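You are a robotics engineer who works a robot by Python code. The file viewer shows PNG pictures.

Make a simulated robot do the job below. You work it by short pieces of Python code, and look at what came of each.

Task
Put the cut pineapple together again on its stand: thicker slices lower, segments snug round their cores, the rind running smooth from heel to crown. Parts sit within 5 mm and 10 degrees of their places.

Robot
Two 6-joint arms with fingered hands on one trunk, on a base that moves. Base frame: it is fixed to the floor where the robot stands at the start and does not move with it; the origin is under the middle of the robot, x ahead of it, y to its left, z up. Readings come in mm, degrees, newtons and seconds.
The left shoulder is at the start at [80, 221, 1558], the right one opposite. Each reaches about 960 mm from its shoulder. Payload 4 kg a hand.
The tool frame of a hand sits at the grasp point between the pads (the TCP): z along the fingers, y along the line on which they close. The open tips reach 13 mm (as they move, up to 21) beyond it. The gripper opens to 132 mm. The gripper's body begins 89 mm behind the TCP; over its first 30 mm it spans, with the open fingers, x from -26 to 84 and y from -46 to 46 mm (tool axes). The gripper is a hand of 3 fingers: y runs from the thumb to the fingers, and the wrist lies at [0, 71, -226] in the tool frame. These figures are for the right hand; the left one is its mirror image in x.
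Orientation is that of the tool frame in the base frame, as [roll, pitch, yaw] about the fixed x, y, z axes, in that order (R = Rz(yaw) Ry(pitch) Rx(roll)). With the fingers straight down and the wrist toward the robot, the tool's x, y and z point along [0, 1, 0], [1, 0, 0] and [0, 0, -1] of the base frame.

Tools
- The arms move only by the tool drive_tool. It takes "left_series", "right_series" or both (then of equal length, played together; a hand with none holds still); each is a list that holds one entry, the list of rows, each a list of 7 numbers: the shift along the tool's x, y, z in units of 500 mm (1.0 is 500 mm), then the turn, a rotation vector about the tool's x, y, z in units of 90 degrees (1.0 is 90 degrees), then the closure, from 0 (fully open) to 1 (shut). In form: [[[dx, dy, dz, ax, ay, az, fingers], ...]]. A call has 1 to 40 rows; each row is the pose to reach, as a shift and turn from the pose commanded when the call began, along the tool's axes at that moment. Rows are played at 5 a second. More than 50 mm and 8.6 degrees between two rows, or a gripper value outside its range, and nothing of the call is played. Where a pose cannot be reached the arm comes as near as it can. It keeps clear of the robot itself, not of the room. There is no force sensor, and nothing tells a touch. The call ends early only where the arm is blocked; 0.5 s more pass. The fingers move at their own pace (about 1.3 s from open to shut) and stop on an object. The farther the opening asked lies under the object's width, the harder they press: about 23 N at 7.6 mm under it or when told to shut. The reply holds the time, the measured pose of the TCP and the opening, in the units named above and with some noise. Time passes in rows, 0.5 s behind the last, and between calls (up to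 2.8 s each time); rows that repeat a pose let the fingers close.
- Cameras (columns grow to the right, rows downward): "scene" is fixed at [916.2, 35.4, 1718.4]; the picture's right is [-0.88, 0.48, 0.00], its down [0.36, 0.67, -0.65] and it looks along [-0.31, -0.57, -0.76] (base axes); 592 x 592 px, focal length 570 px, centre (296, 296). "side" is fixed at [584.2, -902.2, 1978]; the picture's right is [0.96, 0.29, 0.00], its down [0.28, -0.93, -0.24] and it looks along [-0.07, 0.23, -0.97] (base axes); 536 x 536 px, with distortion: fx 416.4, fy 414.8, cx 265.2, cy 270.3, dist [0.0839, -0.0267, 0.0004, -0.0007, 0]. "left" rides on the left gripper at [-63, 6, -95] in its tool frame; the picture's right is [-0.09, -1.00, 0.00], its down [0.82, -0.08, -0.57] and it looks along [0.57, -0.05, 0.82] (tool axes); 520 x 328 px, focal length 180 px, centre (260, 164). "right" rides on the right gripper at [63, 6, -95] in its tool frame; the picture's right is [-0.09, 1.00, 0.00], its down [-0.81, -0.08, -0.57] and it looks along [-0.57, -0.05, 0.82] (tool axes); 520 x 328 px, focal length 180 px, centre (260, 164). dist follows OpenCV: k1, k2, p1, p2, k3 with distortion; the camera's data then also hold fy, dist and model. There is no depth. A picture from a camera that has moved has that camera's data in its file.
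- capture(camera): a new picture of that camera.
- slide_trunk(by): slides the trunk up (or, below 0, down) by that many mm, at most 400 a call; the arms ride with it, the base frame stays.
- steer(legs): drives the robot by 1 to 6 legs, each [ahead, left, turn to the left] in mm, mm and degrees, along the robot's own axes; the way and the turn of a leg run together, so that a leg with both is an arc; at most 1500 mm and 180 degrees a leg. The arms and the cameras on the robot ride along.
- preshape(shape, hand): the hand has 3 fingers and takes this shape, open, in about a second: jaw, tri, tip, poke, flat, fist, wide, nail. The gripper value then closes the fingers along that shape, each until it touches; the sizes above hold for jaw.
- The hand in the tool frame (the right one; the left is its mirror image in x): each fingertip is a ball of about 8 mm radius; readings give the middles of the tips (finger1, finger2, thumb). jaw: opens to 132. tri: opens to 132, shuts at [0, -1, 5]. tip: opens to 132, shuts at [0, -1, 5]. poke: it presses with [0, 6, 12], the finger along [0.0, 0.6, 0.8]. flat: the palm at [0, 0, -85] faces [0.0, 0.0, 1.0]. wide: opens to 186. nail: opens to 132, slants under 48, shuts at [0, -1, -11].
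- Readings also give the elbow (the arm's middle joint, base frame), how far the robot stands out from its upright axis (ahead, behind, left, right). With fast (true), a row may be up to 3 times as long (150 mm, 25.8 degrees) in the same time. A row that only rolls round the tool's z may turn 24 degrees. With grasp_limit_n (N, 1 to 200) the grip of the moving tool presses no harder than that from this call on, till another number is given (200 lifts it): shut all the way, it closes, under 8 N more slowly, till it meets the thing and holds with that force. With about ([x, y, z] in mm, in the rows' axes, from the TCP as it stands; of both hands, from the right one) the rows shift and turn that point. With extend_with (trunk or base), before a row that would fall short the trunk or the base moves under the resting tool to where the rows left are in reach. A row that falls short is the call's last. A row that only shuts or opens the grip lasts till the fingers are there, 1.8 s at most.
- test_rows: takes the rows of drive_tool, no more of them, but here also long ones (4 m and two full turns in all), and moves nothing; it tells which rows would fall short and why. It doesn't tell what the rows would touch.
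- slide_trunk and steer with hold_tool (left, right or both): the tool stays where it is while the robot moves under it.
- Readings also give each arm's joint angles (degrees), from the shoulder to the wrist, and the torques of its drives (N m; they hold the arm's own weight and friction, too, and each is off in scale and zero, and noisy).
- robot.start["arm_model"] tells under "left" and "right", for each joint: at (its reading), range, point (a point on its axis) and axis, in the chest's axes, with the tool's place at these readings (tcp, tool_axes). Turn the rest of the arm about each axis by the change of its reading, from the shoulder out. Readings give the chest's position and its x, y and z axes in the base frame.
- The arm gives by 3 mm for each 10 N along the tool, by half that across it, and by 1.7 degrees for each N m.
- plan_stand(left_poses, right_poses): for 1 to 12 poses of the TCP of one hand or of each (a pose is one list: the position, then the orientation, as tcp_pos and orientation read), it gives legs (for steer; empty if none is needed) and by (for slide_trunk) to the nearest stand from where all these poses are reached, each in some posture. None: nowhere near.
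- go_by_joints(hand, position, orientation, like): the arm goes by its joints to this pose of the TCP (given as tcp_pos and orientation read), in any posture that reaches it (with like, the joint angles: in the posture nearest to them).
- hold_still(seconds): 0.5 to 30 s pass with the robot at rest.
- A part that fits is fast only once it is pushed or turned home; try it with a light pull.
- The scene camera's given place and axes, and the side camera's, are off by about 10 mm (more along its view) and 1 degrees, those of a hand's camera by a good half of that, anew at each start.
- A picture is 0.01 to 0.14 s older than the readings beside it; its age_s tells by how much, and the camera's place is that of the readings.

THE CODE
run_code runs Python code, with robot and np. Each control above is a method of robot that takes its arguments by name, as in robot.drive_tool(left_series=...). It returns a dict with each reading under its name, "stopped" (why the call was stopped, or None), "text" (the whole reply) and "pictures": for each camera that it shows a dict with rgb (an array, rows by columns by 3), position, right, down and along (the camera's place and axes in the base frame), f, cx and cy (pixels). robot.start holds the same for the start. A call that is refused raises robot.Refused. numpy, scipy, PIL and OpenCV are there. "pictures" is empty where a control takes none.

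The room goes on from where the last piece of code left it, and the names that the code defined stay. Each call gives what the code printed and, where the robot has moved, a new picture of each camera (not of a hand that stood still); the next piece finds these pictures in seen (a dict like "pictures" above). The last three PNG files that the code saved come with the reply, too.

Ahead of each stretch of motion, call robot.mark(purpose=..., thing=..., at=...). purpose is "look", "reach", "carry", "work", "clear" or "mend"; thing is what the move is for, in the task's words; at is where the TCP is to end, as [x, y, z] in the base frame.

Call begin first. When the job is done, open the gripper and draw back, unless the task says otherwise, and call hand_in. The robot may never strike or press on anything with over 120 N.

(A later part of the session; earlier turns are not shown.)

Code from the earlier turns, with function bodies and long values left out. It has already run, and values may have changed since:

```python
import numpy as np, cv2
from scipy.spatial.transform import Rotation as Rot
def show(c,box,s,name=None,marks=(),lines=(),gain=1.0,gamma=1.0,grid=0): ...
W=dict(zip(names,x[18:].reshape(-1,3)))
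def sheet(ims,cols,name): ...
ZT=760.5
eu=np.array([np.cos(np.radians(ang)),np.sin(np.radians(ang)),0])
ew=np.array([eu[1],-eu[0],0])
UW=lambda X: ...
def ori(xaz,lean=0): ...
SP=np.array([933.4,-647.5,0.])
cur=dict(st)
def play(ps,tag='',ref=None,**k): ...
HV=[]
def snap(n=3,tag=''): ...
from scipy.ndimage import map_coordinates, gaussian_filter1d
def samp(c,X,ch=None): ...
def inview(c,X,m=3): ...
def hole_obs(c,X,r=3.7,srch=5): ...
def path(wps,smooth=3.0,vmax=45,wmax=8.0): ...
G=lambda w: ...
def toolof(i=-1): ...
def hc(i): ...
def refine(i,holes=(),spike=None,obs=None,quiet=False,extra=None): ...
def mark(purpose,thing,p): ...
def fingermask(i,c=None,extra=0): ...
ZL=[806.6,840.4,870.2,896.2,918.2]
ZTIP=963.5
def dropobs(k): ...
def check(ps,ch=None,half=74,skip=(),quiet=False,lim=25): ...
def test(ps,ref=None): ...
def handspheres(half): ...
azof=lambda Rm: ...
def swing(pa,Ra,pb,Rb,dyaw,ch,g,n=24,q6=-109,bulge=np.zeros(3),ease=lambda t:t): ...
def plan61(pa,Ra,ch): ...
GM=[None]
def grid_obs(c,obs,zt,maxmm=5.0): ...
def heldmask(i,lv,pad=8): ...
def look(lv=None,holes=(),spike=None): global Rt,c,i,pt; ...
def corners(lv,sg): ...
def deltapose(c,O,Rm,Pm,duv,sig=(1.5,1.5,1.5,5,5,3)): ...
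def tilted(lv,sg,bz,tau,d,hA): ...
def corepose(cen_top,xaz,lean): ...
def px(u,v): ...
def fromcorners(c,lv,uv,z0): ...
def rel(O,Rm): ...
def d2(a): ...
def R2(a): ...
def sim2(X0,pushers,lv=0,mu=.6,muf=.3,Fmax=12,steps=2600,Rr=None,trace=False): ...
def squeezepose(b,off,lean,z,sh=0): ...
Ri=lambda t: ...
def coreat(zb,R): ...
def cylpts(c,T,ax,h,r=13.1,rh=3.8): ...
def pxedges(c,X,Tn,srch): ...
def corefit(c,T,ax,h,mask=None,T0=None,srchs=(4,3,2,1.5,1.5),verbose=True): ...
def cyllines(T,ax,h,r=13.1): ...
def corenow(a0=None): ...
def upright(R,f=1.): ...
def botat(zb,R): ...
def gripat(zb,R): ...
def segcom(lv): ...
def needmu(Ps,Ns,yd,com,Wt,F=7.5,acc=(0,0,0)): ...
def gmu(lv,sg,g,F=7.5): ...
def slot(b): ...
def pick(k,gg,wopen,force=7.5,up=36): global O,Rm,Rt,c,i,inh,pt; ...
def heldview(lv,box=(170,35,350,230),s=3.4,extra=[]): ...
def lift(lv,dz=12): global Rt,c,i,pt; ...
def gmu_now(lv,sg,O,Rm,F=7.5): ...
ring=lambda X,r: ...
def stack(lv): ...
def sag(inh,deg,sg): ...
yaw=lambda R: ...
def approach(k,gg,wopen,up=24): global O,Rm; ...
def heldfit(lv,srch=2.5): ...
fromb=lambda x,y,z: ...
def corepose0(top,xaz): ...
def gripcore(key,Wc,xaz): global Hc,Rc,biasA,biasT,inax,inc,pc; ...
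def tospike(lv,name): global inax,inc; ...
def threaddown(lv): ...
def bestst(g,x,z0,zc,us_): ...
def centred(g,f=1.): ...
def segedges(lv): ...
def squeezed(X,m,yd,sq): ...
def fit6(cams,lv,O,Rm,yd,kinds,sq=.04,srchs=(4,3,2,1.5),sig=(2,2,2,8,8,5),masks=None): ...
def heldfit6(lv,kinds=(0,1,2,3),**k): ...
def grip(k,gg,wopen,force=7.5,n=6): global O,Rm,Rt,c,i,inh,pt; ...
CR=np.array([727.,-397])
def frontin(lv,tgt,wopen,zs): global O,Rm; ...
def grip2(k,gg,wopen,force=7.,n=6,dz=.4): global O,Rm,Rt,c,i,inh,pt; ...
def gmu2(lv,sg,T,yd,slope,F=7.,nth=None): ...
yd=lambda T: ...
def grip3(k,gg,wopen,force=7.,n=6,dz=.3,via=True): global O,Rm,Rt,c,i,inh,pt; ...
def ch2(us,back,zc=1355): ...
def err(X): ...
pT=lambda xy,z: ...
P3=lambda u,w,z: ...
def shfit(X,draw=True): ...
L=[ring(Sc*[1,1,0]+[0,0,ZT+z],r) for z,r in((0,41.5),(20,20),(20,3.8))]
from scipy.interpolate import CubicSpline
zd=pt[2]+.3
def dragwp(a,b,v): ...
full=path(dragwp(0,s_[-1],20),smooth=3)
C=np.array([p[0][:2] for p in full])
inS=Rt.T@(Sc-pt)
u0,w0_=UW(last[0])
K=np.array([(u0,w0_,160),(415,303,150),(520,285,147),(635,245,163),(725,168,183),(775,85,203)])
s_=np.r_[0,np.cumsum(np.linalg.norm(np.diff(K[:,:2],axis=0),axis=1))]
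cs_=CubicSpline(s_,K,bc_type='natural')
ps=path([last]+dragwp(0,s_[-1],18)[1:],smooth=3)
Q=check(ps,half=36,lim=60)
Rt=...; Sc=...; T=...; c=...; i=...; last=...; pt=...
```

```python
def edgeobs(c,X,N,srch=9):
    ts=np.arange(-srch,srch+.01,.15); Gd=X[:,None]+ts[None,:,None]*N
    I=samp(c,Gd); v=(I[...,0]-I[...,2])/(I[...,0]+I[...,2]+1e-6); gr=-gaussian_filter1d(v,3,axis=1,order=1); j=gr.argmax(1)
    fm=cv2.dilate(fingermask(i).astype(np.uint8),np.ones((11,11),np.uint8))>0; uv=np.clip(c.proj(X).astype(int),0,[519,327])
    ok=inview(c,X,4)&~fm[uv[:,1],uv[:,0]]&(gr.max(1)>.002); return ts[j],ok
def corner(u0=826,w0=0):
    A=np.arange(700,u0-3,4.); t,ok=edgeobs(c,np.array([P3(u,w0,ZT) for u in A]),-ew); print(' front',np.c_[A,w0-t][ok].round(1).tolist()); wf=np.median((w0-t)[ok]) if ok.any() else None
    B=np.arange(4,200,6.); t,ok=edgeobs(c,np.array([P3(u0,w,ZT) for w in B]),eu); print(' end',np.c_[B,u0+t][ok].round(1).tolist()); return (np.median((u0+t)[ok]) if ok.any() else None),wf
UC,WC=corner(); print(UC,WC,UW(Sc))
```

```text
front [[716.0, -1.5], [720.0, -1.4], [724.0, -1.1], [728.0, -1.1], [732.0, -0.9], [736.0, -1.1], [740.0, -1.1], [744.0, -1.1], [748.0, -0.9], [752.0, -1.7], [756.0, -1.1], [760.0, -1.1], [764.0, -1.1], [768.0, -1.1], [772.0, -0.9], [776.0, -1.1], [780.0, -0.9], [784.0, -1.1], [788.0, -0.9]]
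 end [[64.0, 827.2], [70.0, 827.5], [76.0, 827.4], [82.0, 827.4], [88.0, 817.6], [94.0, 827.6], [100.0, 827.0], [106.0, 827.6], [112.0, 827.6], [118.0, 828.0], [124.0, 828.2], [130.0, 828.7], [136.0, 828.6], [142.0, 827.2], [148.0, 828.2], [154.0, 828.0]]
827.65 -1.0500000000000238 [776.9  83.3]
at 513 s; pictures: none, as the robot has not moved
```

```python
UC,WC=827.3,-1.0; inS=Rt.T@(Sc-pt); Rc=ori(246); St=P3(UC-18.5,WC+18.5,ZT+20.1)
pc_=(St-Rc@inS)*[1,1,0]+[0,0,pt[2]]
ps=path([(pt,Rt,1),(pc_,Rc,1,8)],smooth=3,wmax=4.5); Q=check(ps,half=36,lim=60)
if Q is not None and test(ps,ref=(pt,Rt)):
    play(ps,'corner',ref=(pt,Rt)); i=snap(); c,pt,Rt=refine(i); print('off',pt-ps[-1][0],UW(pt))
    Sc=shfit((pt+Rt@inS)*[1,1,0]+[0,0,ZT+20.1]); T=pt+HV[i]['tips']@Rt.T; print('in hand',Rt.T@(Sc-pt),'tips r',np.linalg.norm(T[:,:2]-Sc[:2],axis=1),'z',T[:,2]-ZT,UW(Sc)); print(corner())
    show(c,(100,0,420,260),4,lines=[np.array([P3(u,WC,ZT) for u in np.linspace(600,UC,80)]),np.array([P3(UC,w,ZT) for w in np.linspace(WC,400,80)]),ring(Sc-[0,0,20.1],41.5)]).save('a.png')
```

```text
n 13 margins [ 87.  58.  39. 124.  24.  37.] minJ4 103 step 3.0 qend [ -20.   -8.  108.  -27.  -71. -135.] {'table': '4 finger r0'}
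 test: every row is in reach | max step 7.2 mm 4.3 deg
corner t 515.4 stop None tcp [999.3 -41.4 777.7] ori [180.0, 0.6, -113.8] w 53.0 tips [[12.3, 34.8, 4.7], [-12.5, 35.2, 4.6], [-0.7, -35.0, 2.5]] q [ -20.1   -8.7  109.4  -27.2  -70.9 -134.7] base [548.4, 101.3, -1.2] chest [551.8, 101.6, 1354.5]
refine 154 2 [] 0 tool [999.89 -42.87 777.9 ] -reading [ 0.59 -1.47  0.2 ] -camdata [ 0.73 -0.09 -0.73] rot [ 0.02 -0.02 -0.02] rms 0.74
off [ 0.7 -0.2 -0.5] [807.8  19.3]
in hand [-1.7  1.1 -2.9] tips r [36.4 35.7 36.1] z [12.3 12.7 14.7] [808.6  17.4]
 front [[708.0, -1.1], [712.0, -1.2], [716.0, -1.2], [720.0, -1.2], [724.0, -1.2], [728.0, -1.4], [732.0, -1.2], [736.0, -1.4], [740.0, -1.2], [744.0, -1.1], [748.0, -1.5], [752.0, -0.9], [756.0, -0.5], [760.0, -0.3], [764.0, -0.3], [768.0, -0.5], [796.0, -2.6], [800.0, -5.4], [820.0, 5.7]]
 end [[10.0, 826.4], [34.0, 833.5], [64.0, 827.5], [70.0, 827.0], [76.0, 827.4], [82.0, 827.6], [88.0, 827.6], [94.0, 827.6], [100.0, 827.4], [106.0, 828.0], [112.0, 828.1], [118.0, 828.1], [124.0, 828.2], [130.0, 828.4], [136.0, 827.8], [142.0, 827.8], [148.0, 828.1], [154.0, 827.8], [160.0, 828.1], [166.0, 828.0], [172.0, 828.1]]
(np.float64(827.8000000000001), np.float64(-1.2000000000000242))
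at 515 s; pictures: scene, right, side, a.png
```

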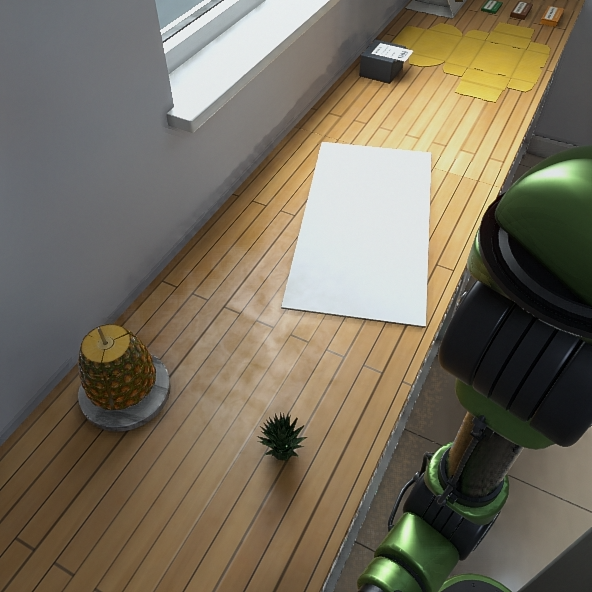

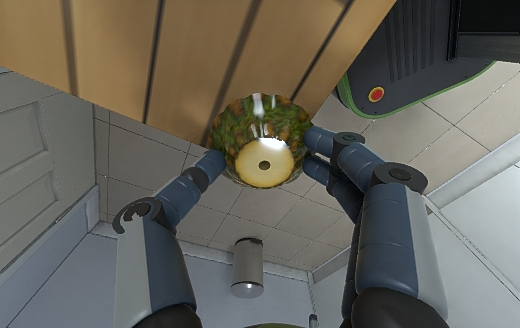

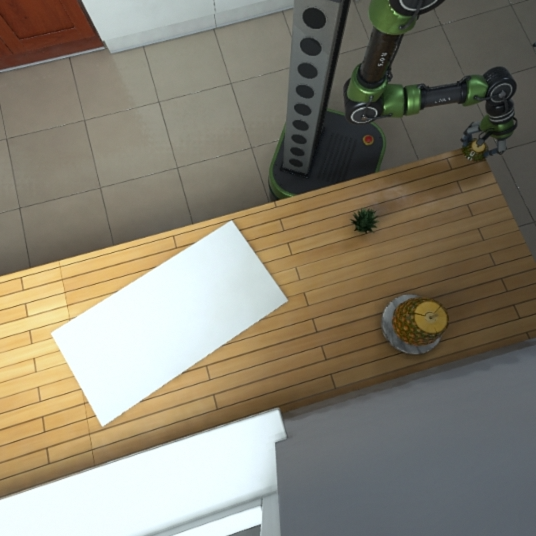

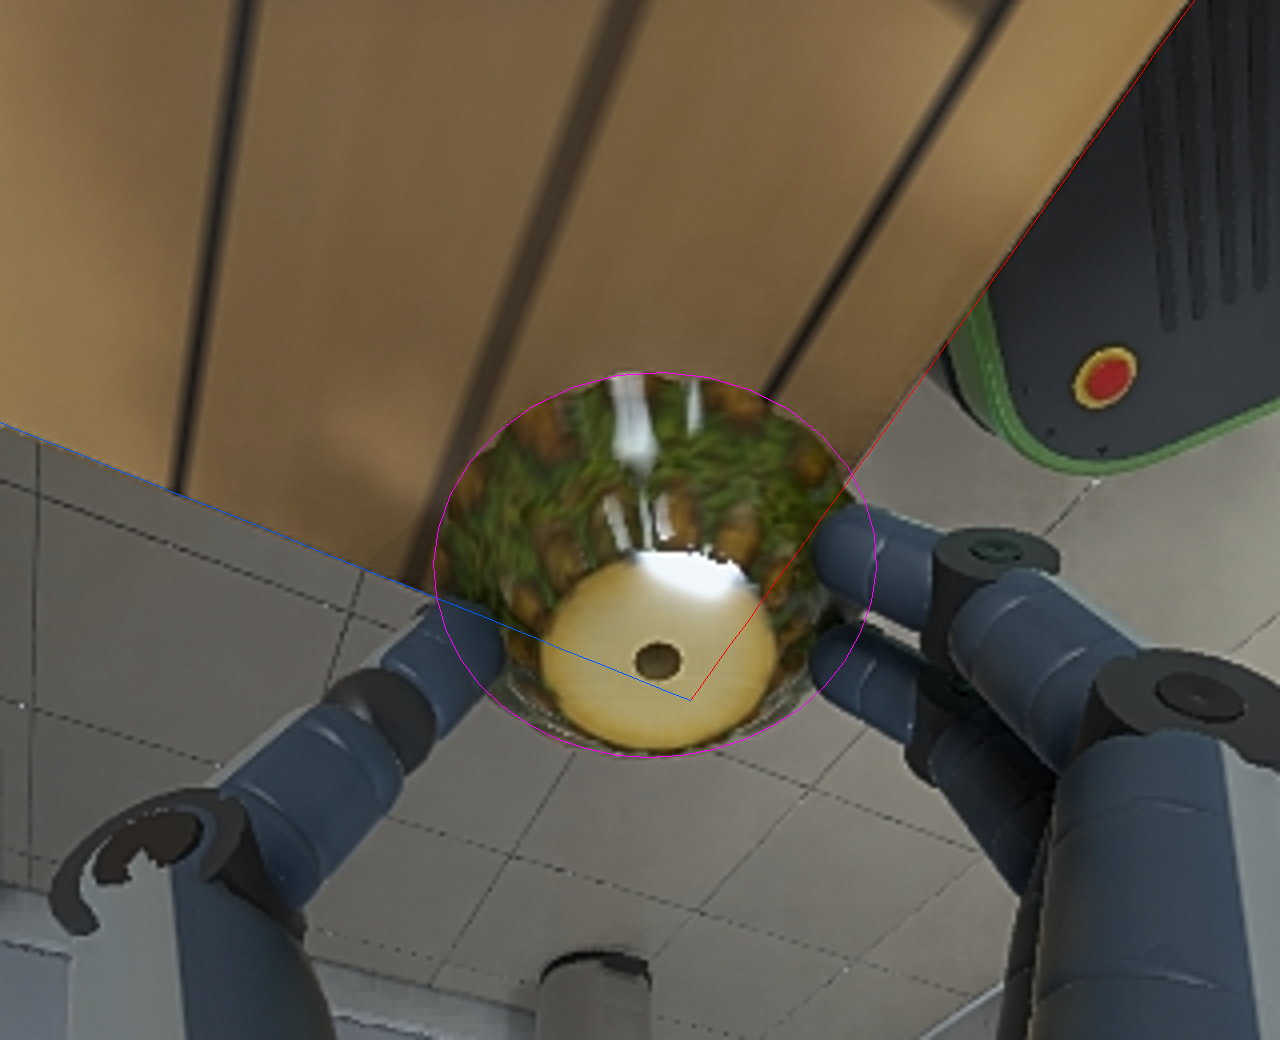

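```python
Rg=ori(252); pg=Sc*[1,1,0]+[0,0,ZT+3.6]-Rg[:,1]*.6; g=G(96)
for w_ in(56,47.5):
    T=pg+np.array([[12,w_-1,5],[-12,w_-1,5],[0,-w_,4]])@Rg.T; print([(round(UW(t)[0]-UC,1),round(WC-UW(t)[1],1)) for t in T])
mark('reach','shoulder piece: pinch its rim across the counter corner',pg)
play([(pt,Rt,g)],'open',ref=(pt,Rt)); i=snap(); c,pt,Rt=refine(i); Sc=shfit(Sc); print(UW(Sc)); pg=Sc*[1,1,0]+[0,0,ZT+3.6]-Rg[:,1]*.6
if UW(Sc)[0]<UC-14 and UW(Sc)[1]>WC+14 and cur['right_gripper_width']>90:
    ps=path([(pt,Rt,g),(pg+[0,0,9],Rg,g,5),(pg,Rg,g,4)],smooth=1.5,wmax=4); play(ps,'down',ref=(pt,Rt)); i=snap(); c,pt,Rt=refine(i); Sc=shfit(Sc)
T=pt+HV[i]['tips']@Rt.T; print('off',pt-pg,'centre in hand',Rt.T@(Sc-pt),'z',T[:,2]-ZT,UW(Sc)); print(corner())
show(c,(100,0,420,260),4,marks=list(T),lines=[np.array([P3(u,WC,ZT) for u in np.linspace(600,UC,80)]),np.array([P3(UC,w,ZT) for w in np.linspace(WC,400,80)]),ring(Sc-[0,0,20.1],41.5),ring(Sc,20)]).save('a.png')
```

```text
[(np.float64(-61.8), np.float64(16.9)), (np.float64(-43.0), np.float64(31.7)), (np.float64(16.4), np.float64(-62.8))]
[(np.float64(-56.5), np.float64(10.2)), (np.float64(-37.7), np.float64(25.1)), (np.float64(11.1), np.float64(-56.2))]
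open t 517.3 stop None tcp [998.2 -41.1 774.9] ori [179.7, 0.7, -113.7] w 97.5 tips [[12.2, 57.1, 5.0], [-11.2, 57.0, 4.9], [-0.4, -59.1, 4.2]] q [ -20.    -8.9  108.9  -27.   -70.4 -134.6] base [548.4, 101.3, -1.2] chest [553.3, 101.2, 1354.4]
refine 155 2 [] 0 tool [999.4  -42.11 773.7 ] -reading [ 1.2  -1.01 -1.2 ] -camdata [ 0.73 -1.    0.59] rot [ 0.02 -0.02 -0.02] rms 0.99
[809.7  17.3]
down t 518.7 stop None tcp [999.8 -40.8 765.7] ori [-179.9, -0.2, -107.9] w 97.5 tips [[12.2, 57.1, 5.0], [-11.2, 57.0, 4.9], [-0.4, -59.1, 4.2]] q [ -19.6   -9.2  107.7  -24.8  -66.5 -140.1] base [548.4, 101.3, -1.2] chest [553.2, 101.2, 1354.4]
refine 156 2 [] 0 tool [1001.1   -41.8   764.74] -reading [ 1.3  -1.   -0.96] -camdata [ 1.47 -1.53  0.16] rot [ 0.02 -0.02 -0.02] rms 1.18
off [ 0.1 -1.4  0.4] centre in hand [ -0.9   1.  -16.1] z [-1.1 -1.  -0. ] [809.5  17.6]
 front [[704.0, -0.9], [708.0, -1.1], [712.0, -1.1], [716.0, -1.1], [720.0, -1.1], [724.0, -1.1], [728.0, -1.1], [732.0, -0.9], [736.0, -0.9], [740.0, -1.1], [744.0, -0.9], [748.0, -0.9], [752.0, -0.6], [756.0, -0.8], [760.0, -0.3], [764.0, -0.2], [768.0, -0.2], [772.0, 2.1], [776.0, -5.9], [780.0, -6.3], [784.0, -2.4], [788.0, 3.9], [792.0, 2.7], [796.0, -7.7], [800.0, -7.1], [804.0, -6.8], [820.0, 4.3]]
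 end [[4.0, 825.8], [10.0, 827.4], [28.0, 834.2], [34.0, 832.9], [40.0, 826.4], [46.0, 825.7], [52.0, 832.0], [58.0, 828.1], [64.0, 828.2], [70.0, 828.4], [76.0, 828.1], [82.0, 828.0], [88.0, 828.0], [94.0, 828.2], [100.0, 828.0], [106.0, 828.4], [112.0, 828.6], [118.0, 828.6], [124.0, 828.6], [130.0, 828.6], [136.0, 828.6], [142.0, 828.2], [148.0, 828.4], [154.0, 828.4], [160.0, 828.2]]
(np.float64(828.25), np.float64(-0.9000000000000234))
at 519 s; pictures: scene, right, side, a.png
```

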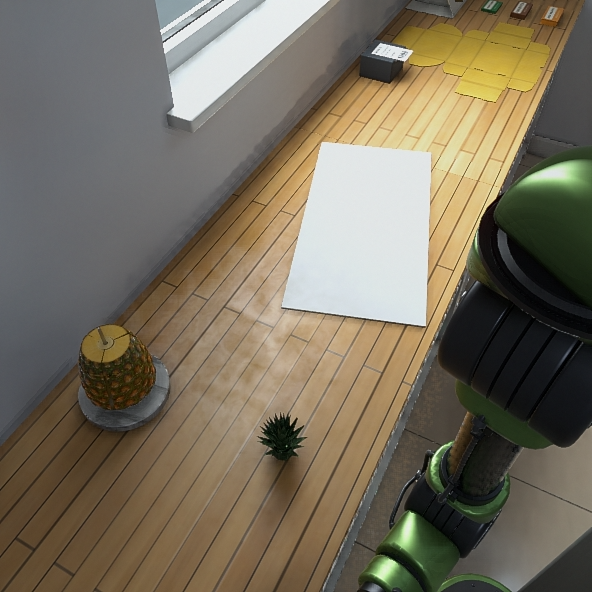

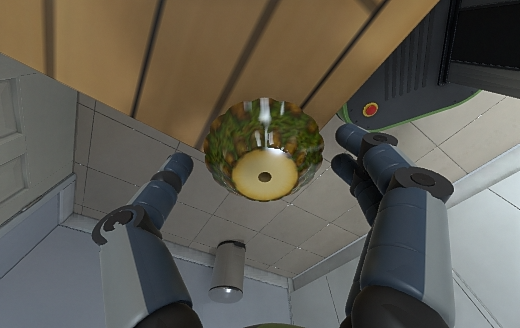

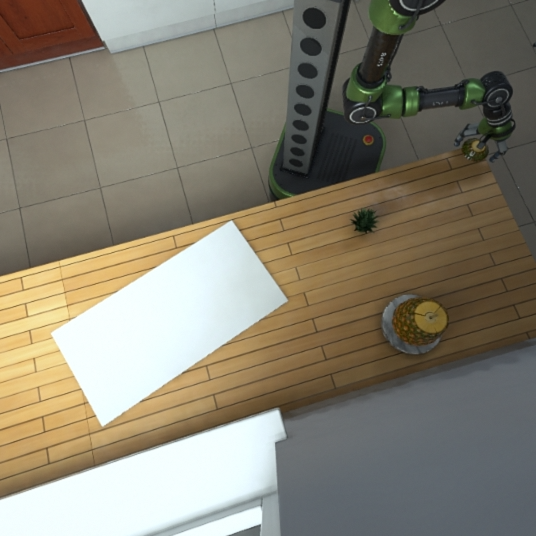

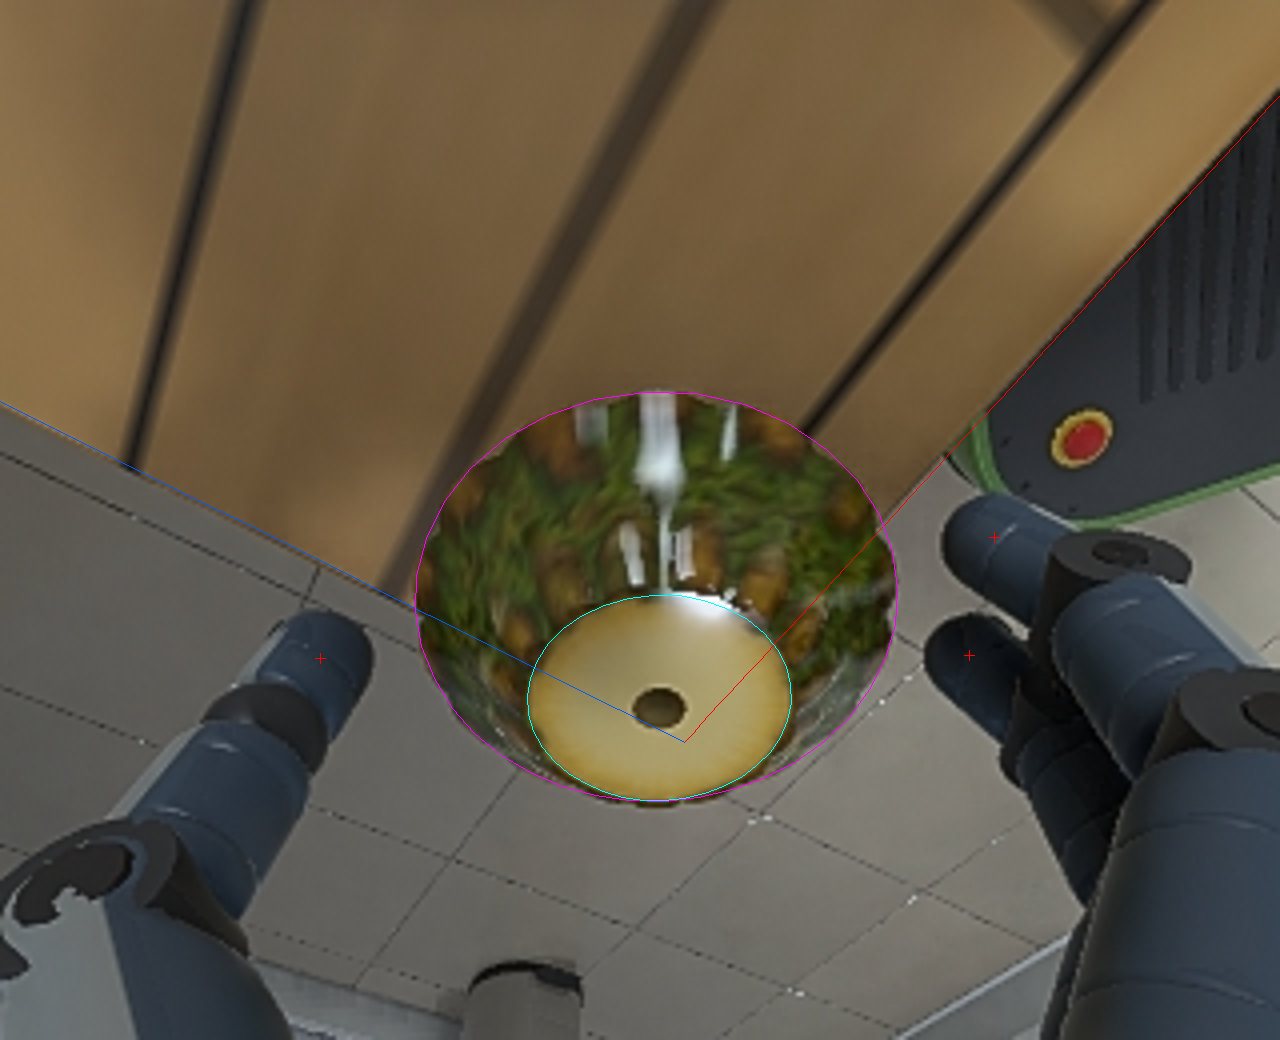

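```python
p1=pt+Rt@[-.9,.3,.9]
play([(p1,Rt,g)]+[(p1,Rt,1)]*6,'grip',ref=(pt,Rt),grasp_limit_n=7.); i=snap(); c,pt,Rt=refine(i); Sc=shfit(Sc)
T=pt+HV[i]['tips']@Rt.T; print('centre in hand',Rt.T@(Sc-pt),'r',np.linalg.norm(T[:,:2]-Sc[:2],axis=1),'z',T[:,2]-ZT,UW(Sc),[(round(UW(t)[0]-UC,1),round(WC-UW(t)[1],1)) for t in T])
show(c,(160,60,360,230),6,marks=list(T),lines=[np.array([P3(u,WC,ZT) for u in np.linspace(600,UC,80)]),np.array([P3(UC,w,ZT) for w in np.linspace(WC,400,80)]),ring(Sc-[0,0,20.1],41.5),ring(Sc,20)]).save('a.png')
```

```text
grip t 520.8 stop None tcp [1000.4  -40.7  763.6] ori [-179.9, -0.2, -107.9] w 75.2 tips [[12.1, 46.1, 4.0], [-11.9, 44.9, 4.9], [0.4, -46.5, 4.4]] q [ -19.8   -9.1  107.3  -25.   -66.3 -139.8] base [548.4, 101.3, -1.2] chest [553.3, 101.2, 1354.4]
refine 157 2 [] 0 tool [1001.    -40.95  763.04] -reading [ 0.6  -0.25 -0.56] -camdata [ 0.95 -1.48  0.03] rot [ 0.02 -0.02 -0.02] rms 0.70
centre in hand [  0.6   1.3 -17.8] r [46.3 45.3 47.8] z [-1.7 -2.7 -2. ] [808.6  17.6] [(np.float64(-55.6), np.float64(9.3)), (np.float64(-36.1), np.float64(23.3)), (np.float64(11.1), np.float64(-56.0))]
at 521 s; pictures: scene, right, side, a.png
```

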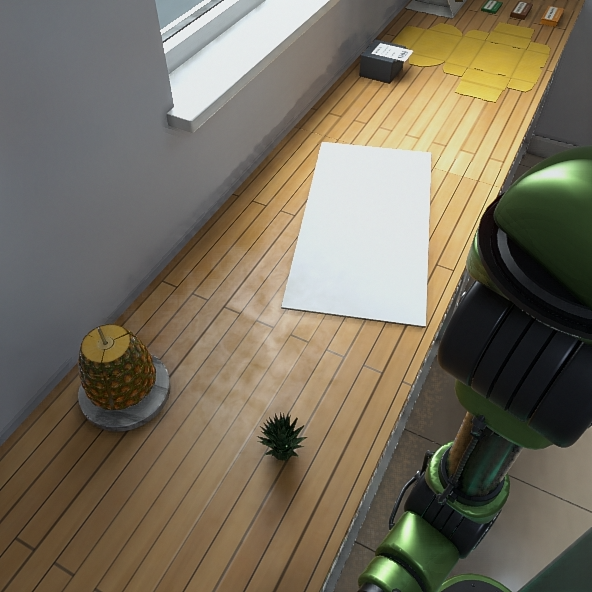

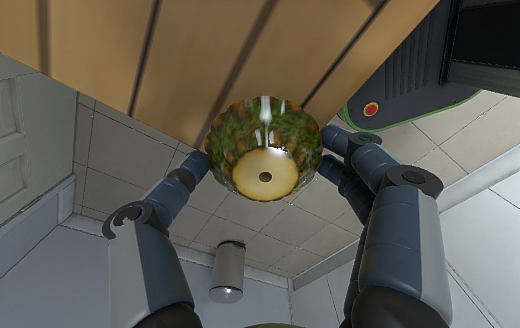

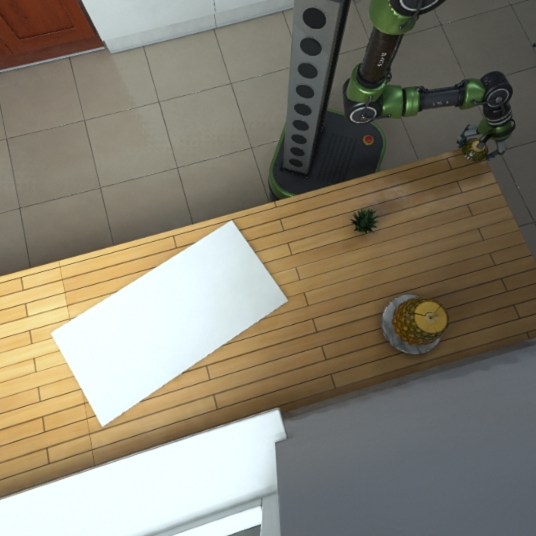

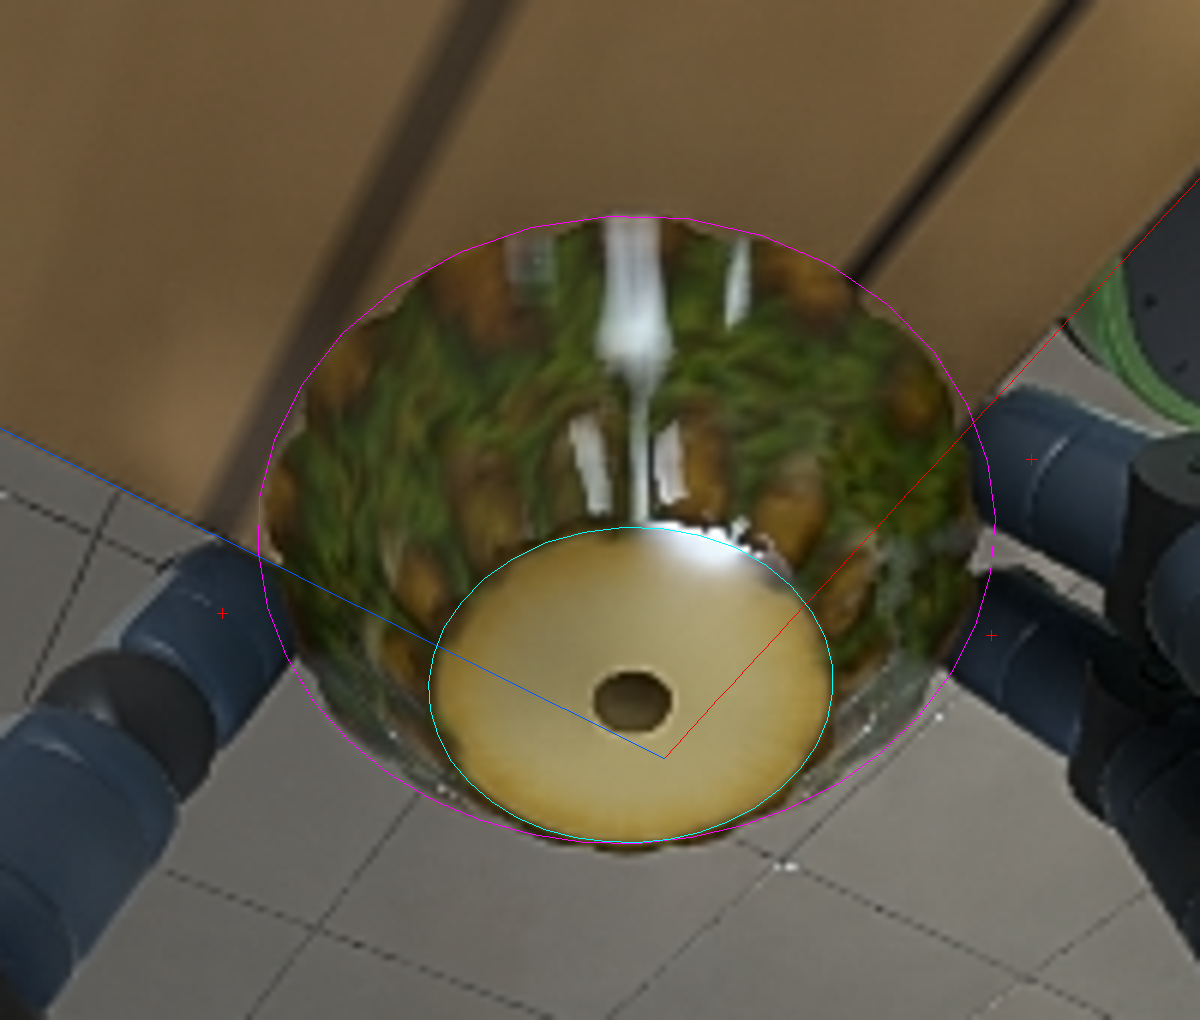

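```python
i0=i; inS=Rt.T@(Sc-pt); inA=Rt.T@[0,0,1.]; inw=(ew-eu)/2**.5
mark('carry','shoulder piece onto the spike',SP*[1,1,0]+[0,0,ZL[4]+9])
ps=path([(pt,Rt,1),(pt+[0,0,17],Rt,1,5),(pt+[0,0,30]+inw*25,Rt,1,9)],smooth=2); print([(p-pt).round(0).tolist() for p,_,_ in ps])
play(ps,'lift',ref=(pt,Rt)); i=snap(); c,pt,Rt=refine(i); X=pt+Rt@inS; S2=shfit(X); print('moved',Rt.T@(S2-X))
sheet([show(HV[i0]['cam'],(180,75,350,220),4.5),show(HV[i]['cam'],(180,75,350,220),4.5)],2,'a.png')
```

```text
[[-0.0, 0.0, 1.0], [-0.0, 0.0, 5.0], [-0.0, 0.0, 9.0], [-0.0, -0.0, 14.0], [-1.0, -3.0, 18.0], [-2.0, -10.0, 22.0], [-3.0, -17.0, 26.0], [-4.0, -23.0, 29.0], [-5.0, -25.0, 30.0]]
lift t 522.9 stop None tcp [995.9 -63.2 793.7] ori [-179.9, -0.1, -107.9] w 74.9 tips [[11.8, 45.2, 4.0], [-11.9, 44.9, 4.9], [0.4, -46.5, 4.4]] q [ -15.8  -10.5  113.5  -21.9  -69.1 -145.7] base [548.4, 101.3, -1.2] chest [553.3, 101.1, 1354.4]
refine 158 3 [] 0 tool [996.79 -64.45 793.05] -reading [ 0.89 -1.25 -0.65] -camdata [ 0.91 -0.8  -0.21] rot [ 0.03 -0.02 -0.01] rms 0.95
moved [-0.1  0.  -0. ]
at 523 s; pictures: scene, right, side, a.png
```

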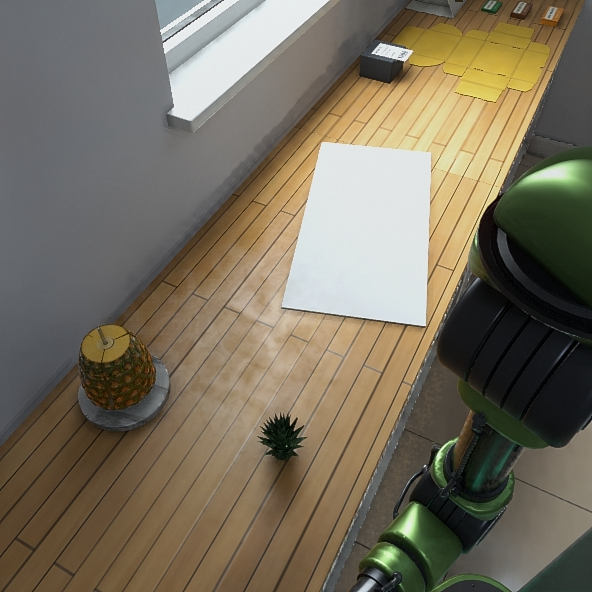

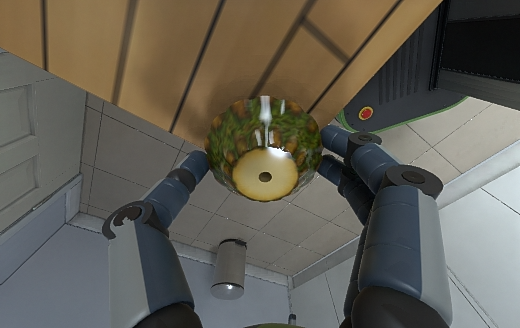

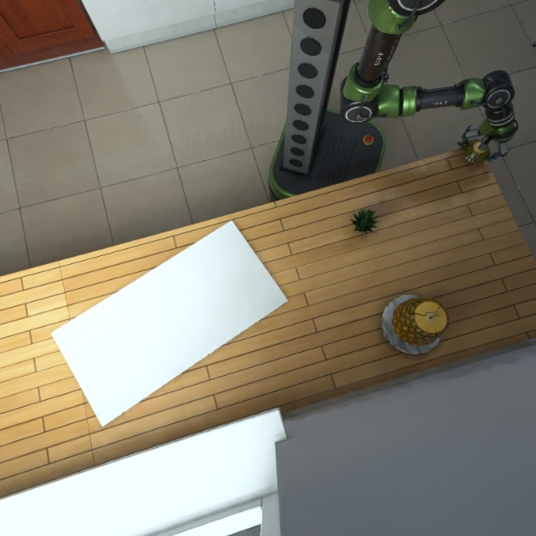

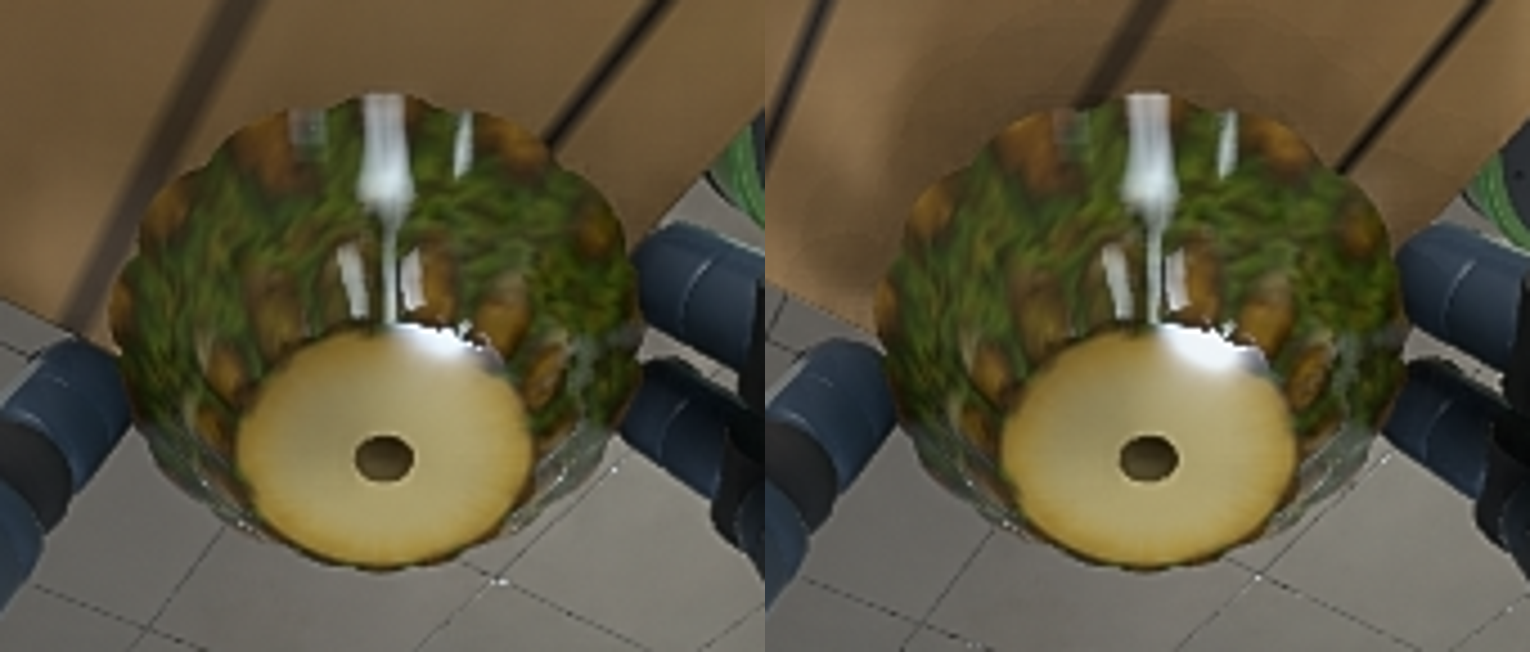

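```python
inS=Rt.T@(S2-pt); inB=inS-inA*20.1; print(inS,inB,inA)
Rf=ori(182); Rf=Rot.align_vectors([[0,0,1.]],[Rf@inA])[0].as_matrix()@Rf
over=SP*[1,1,0]+[0,0,ZTIP+8]-Rf@inB; pre=over-Rf[:,0]*50; print(UW(pre))
m1=P3(740,110,ZT+85); m2=P3(530,430,over[2]-8); m3=pre-Rf[:,0]*22-ew*8
ps=path([(pt,Rt,1),(m1,ori(235),1,22),(m2,ori(192),1,30),(m3,Rf,1,22),(pre,Rf,1,12)],smooth=3.5,wmax=5); Q=check(ps,half=47,lim=60)
C=np.array([p+R@inB for p,R,_ in ps]); print(np.c_[np.linalg.norm(C[:,:2]-SP[:2],axis=1),C[:,2]-ZTIP][-10:].round().tolist())
if Q is not None and test(ps,ref=(pt,Rt)):
    play(ps,'carry',ref=(pt,Rt)); i=snap(); m=cv2.dilate(fingermask(i).astype(np.uint8),np.ones((13,13),np.uint8))>0
    mm=np.zeros(m.shape,np.uint8); c0=hc(i); p0,R0=toolof(i); cv2.fillConvexPoly(mm,cv2.convexHull(c0.proj(ring(p0+R0@inB,45)).astype(np.int32)),1); SHM=mm>0; GM[0]=m|SHM
    try: c,pt,Rt=refine(i,(),np.arange(925,955,3.))
    finally: GM[0]=None
    X=pt+Rt@inS; S2=shfit(X); print('moved',Rt.T@(S2-X),'off',pt-pre)
    Lsp=[np.array([SP*[1,1,0]+[0,0,z] for z in(ZL[4],ZTIP)]),ring(SP*[1,1,0]+[0,0,ZL[4]],13.1),ring(SP*[1,1,0]+[0,0,ZL[4]],41.5),ring(X,3.8)]
    sheet([show(c,(170,0,370,220),4,lines=Lsp),show(c,(170,0,370,220),4)],2,'a.png')
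```

```text
[  0.5   1.3 -17.8] [0.4 1.3 2.3] [ 0. -0. -1.]
[458.3 510.7]
 n 28 margins [ 56.  56.  25. 141.  26.  17.] minJ4 80 step 4.0 qend [  51.   37.   80.  -23.  -83. -148.] {'table': '21 finger r0', 'wall': '45 thumb r25', 'spike': '49 finger r27', 'ring3': '44 finger r27'}
[[154.0, -10.0], [131.0, -4.0], [111.0, 1.0], [94.0, 3.0], [80.0, 5.0], [70.0, 6.0], [62.0, 7.0], [56.0, 8.0], [52.0, 8.0], [50.0, 8.0]]
 test: every row is in reach | max step 29.8 mm 3.5 deg
carry t 529.6 stop None tcp [ 981.4 -645.7  974.3] ori [-179.9, 0.0, -177.9] w 74.8 tips [[11.8, 45.2, 4.0], [-11.9, 44.9, 4.9], [0.4, -46.5, 4.4]] q [  51.3   35.9   82.2  -22.1  -84.1 -148.9] base [548.4, 101.3, -1.2] chest [552.6, 98.7, 1355.4]
refine 159 44 [] 10 tool [ 980.78 -648.51  973.74] -reading [-0.62 -2.81 -0.56] -camdata [ 0.27 -1.98 -0.55] rot [0.37 0.27 0.1 ] rms 4.60
moved [-0.3 -0.3 -0. ] off [-1.3 -2.9  0.1]
at 530 s; pictures: scene, right, side, a.png
```

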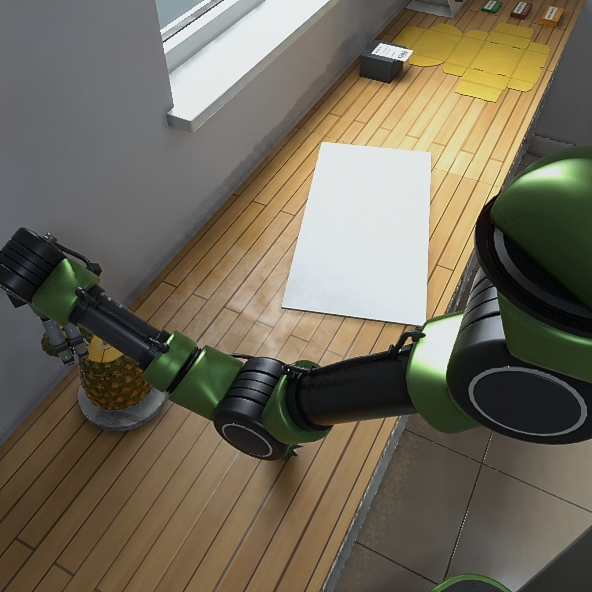

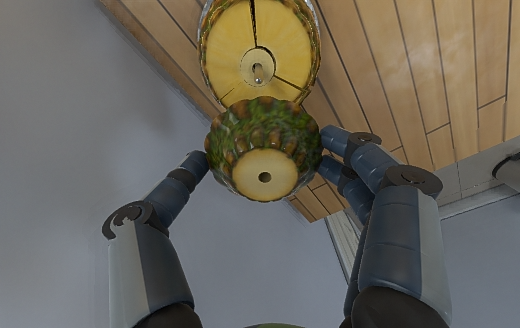

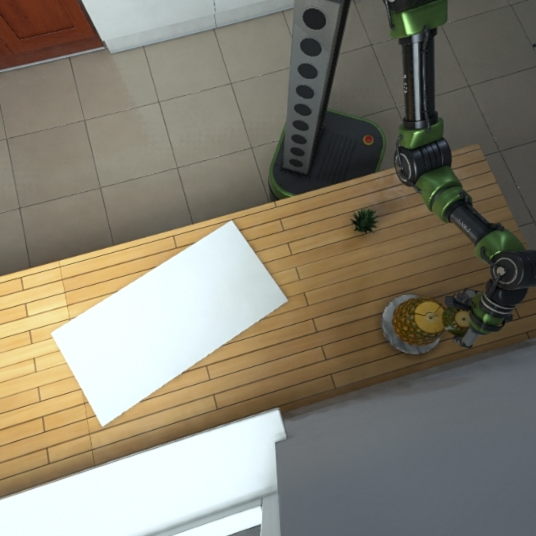

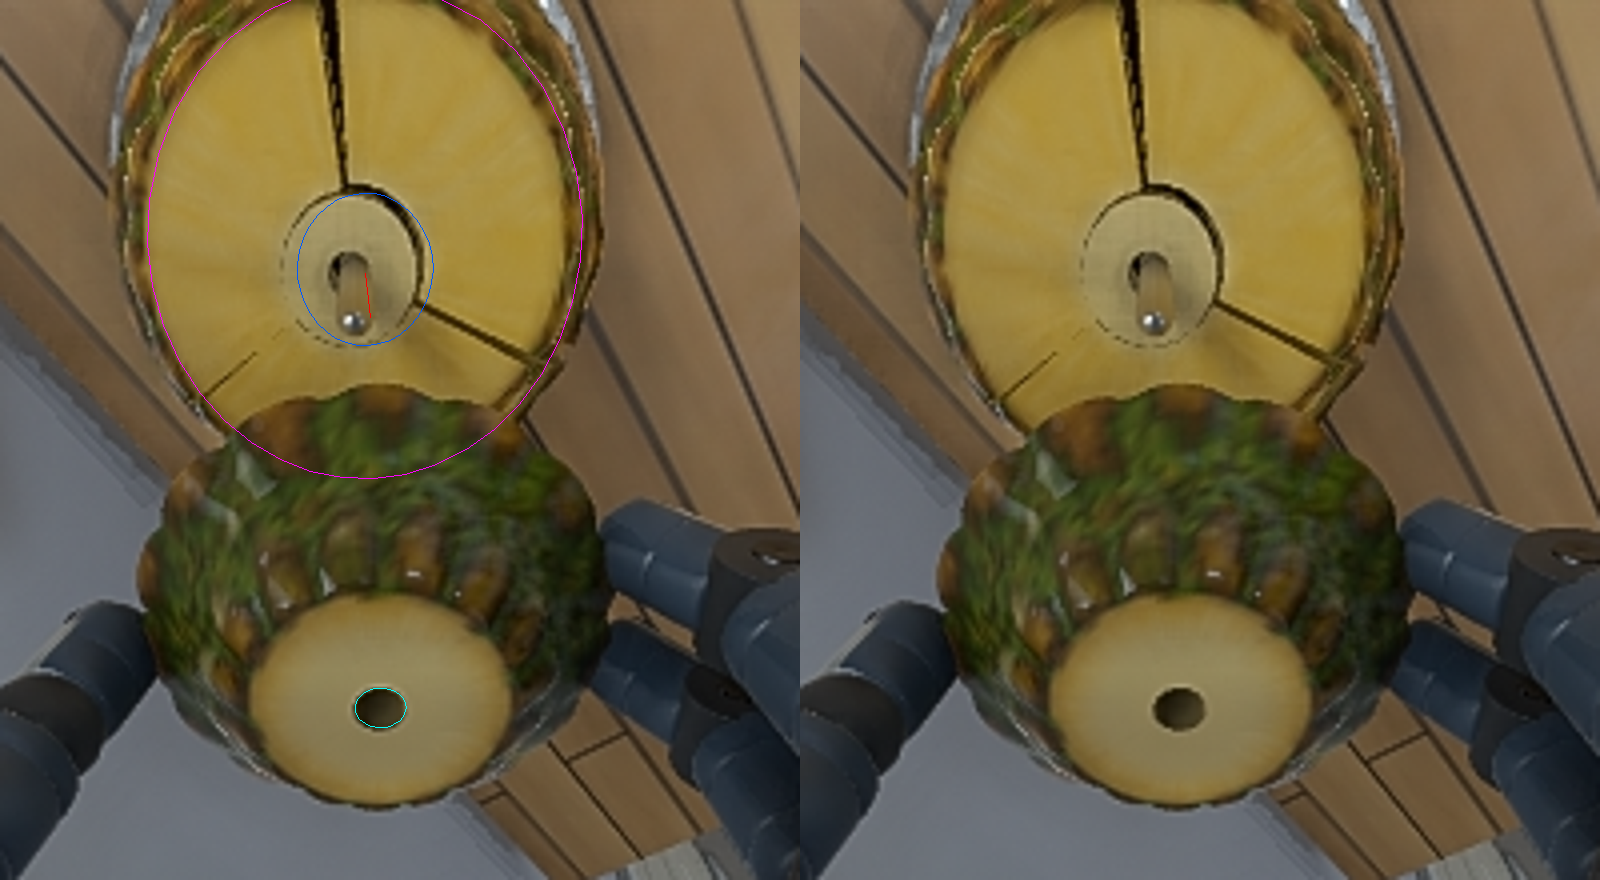

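```python
TIP=SP*[1,1,0]+[0,0,ZTIP]; FOOT=SP*[1,1,0]+[0,0,ZL[4]]
m=cv2.dilate(fingermask(i).astype(np.uint8),np.ones((13,13),np.uint8))>0; GM[0]=m|SHM
try:
    c,pt,Rt=refine(i); print(c.proj(TIP),c.proj(FOOT))
finally: GM[0]=None
sheet([show(c,(243,50,273,92),20,grid=5),show(c,(243,50,273,92),20,lines=[ring(TIP-[0,0,5],2.9),ring(TIP,1),ring(FOOT,2.9),ring(FOOT,13.1)])],2,'a.png')
```

```text
refine 159 44 [] 0 tool [ 980.23 -646.49  974.33] -reading [-1.17 -0.79  0.03] -camdata [-0.28  0.04  0.05] rot [ 0.05  0.05 -0.05] rms 0.62
[259.2  80.4] [259.1  68.8]
at 530 s; pictures: a.png
```

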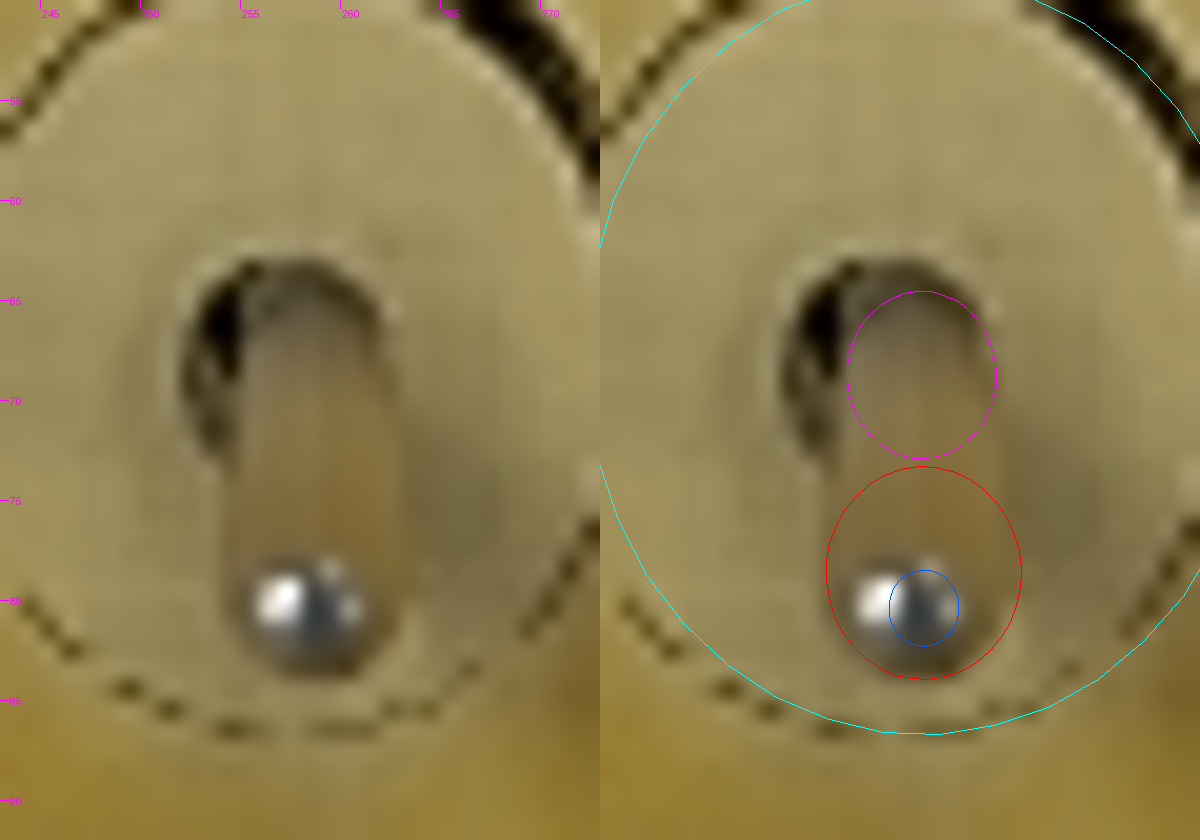

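```python
def looksh():
    global c,pt,Rt,i
    i=snap(); GM[0]=(cv2.dilate(fingermask(i).astype(np.uint8),np.ones((13,13),np.uint8))>0)|SHM
    try: c,pt,Rt=refine(i)
    finally: GM[0]=None
S2=shfit(pt+Rt@inS); inS=Rt.T@(S2-pt); inB=inS-inA*20.1; print(inS)
tipm=c.onz(np.array([[258.8,80.3]]),ZTIP)[0]; print(tipm-TIP); TG=(tipm+TIP)/2
over=TG+[0,0,4]-Rf@inB
ps=path([(pt,Rt,1),(over+[0,0,2]-Rf[:,0]*8,Rf,1,11),(over,Rf,1,4)],smooth=2); play(ps,'over',ref=(pt,Rt)); looksh(); print('bottom - tip',pt+Rt@inB-TG,'axis',Rt@inA*57.3,'in hand',Rt.T@(shfit(pt+Rt@inS)-pt))
show(c,(170,0,370,220),4,lines=[ring(FOOT,41.5),ring(SP*[1,1,0]+[0,0,ZL[3]],51.2)]).save('a.png')
```

```text
[  0.2   1.  -17.8]
[-0.1 -0.2  0. ]
over t 531.6 stop None tcp [ 931.5 -646.4  969.9] ori [179.8, -0.7, -178.3] w 74.8 tips [[11.8, 45.2, 4.0], [-11.9, 44.9, 4.9], [0.4, -46.5, 4.4]] q [  55.3   32.    88.6  -20.2  -85.7 -152.9] base [548.4, 101.3, -1.2] chest [552.4, 98.7, 1355.4]
refine 160 58 [] 0 tool [ 931.61 -646.57  970.65] -reading [ 0.11 -0.17  0.75] -camdata [-0.69 -0.69 -1.36] rot [-0.06  0.02 -0.03] rms 0.65
bottom - tip [-0.2  0.7  4.8] axis [ 0.4 -0.3 57.3] in hand [  0.2   1.  -17.8]
at 532 s; pictures: scene, right, side, a.png
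```

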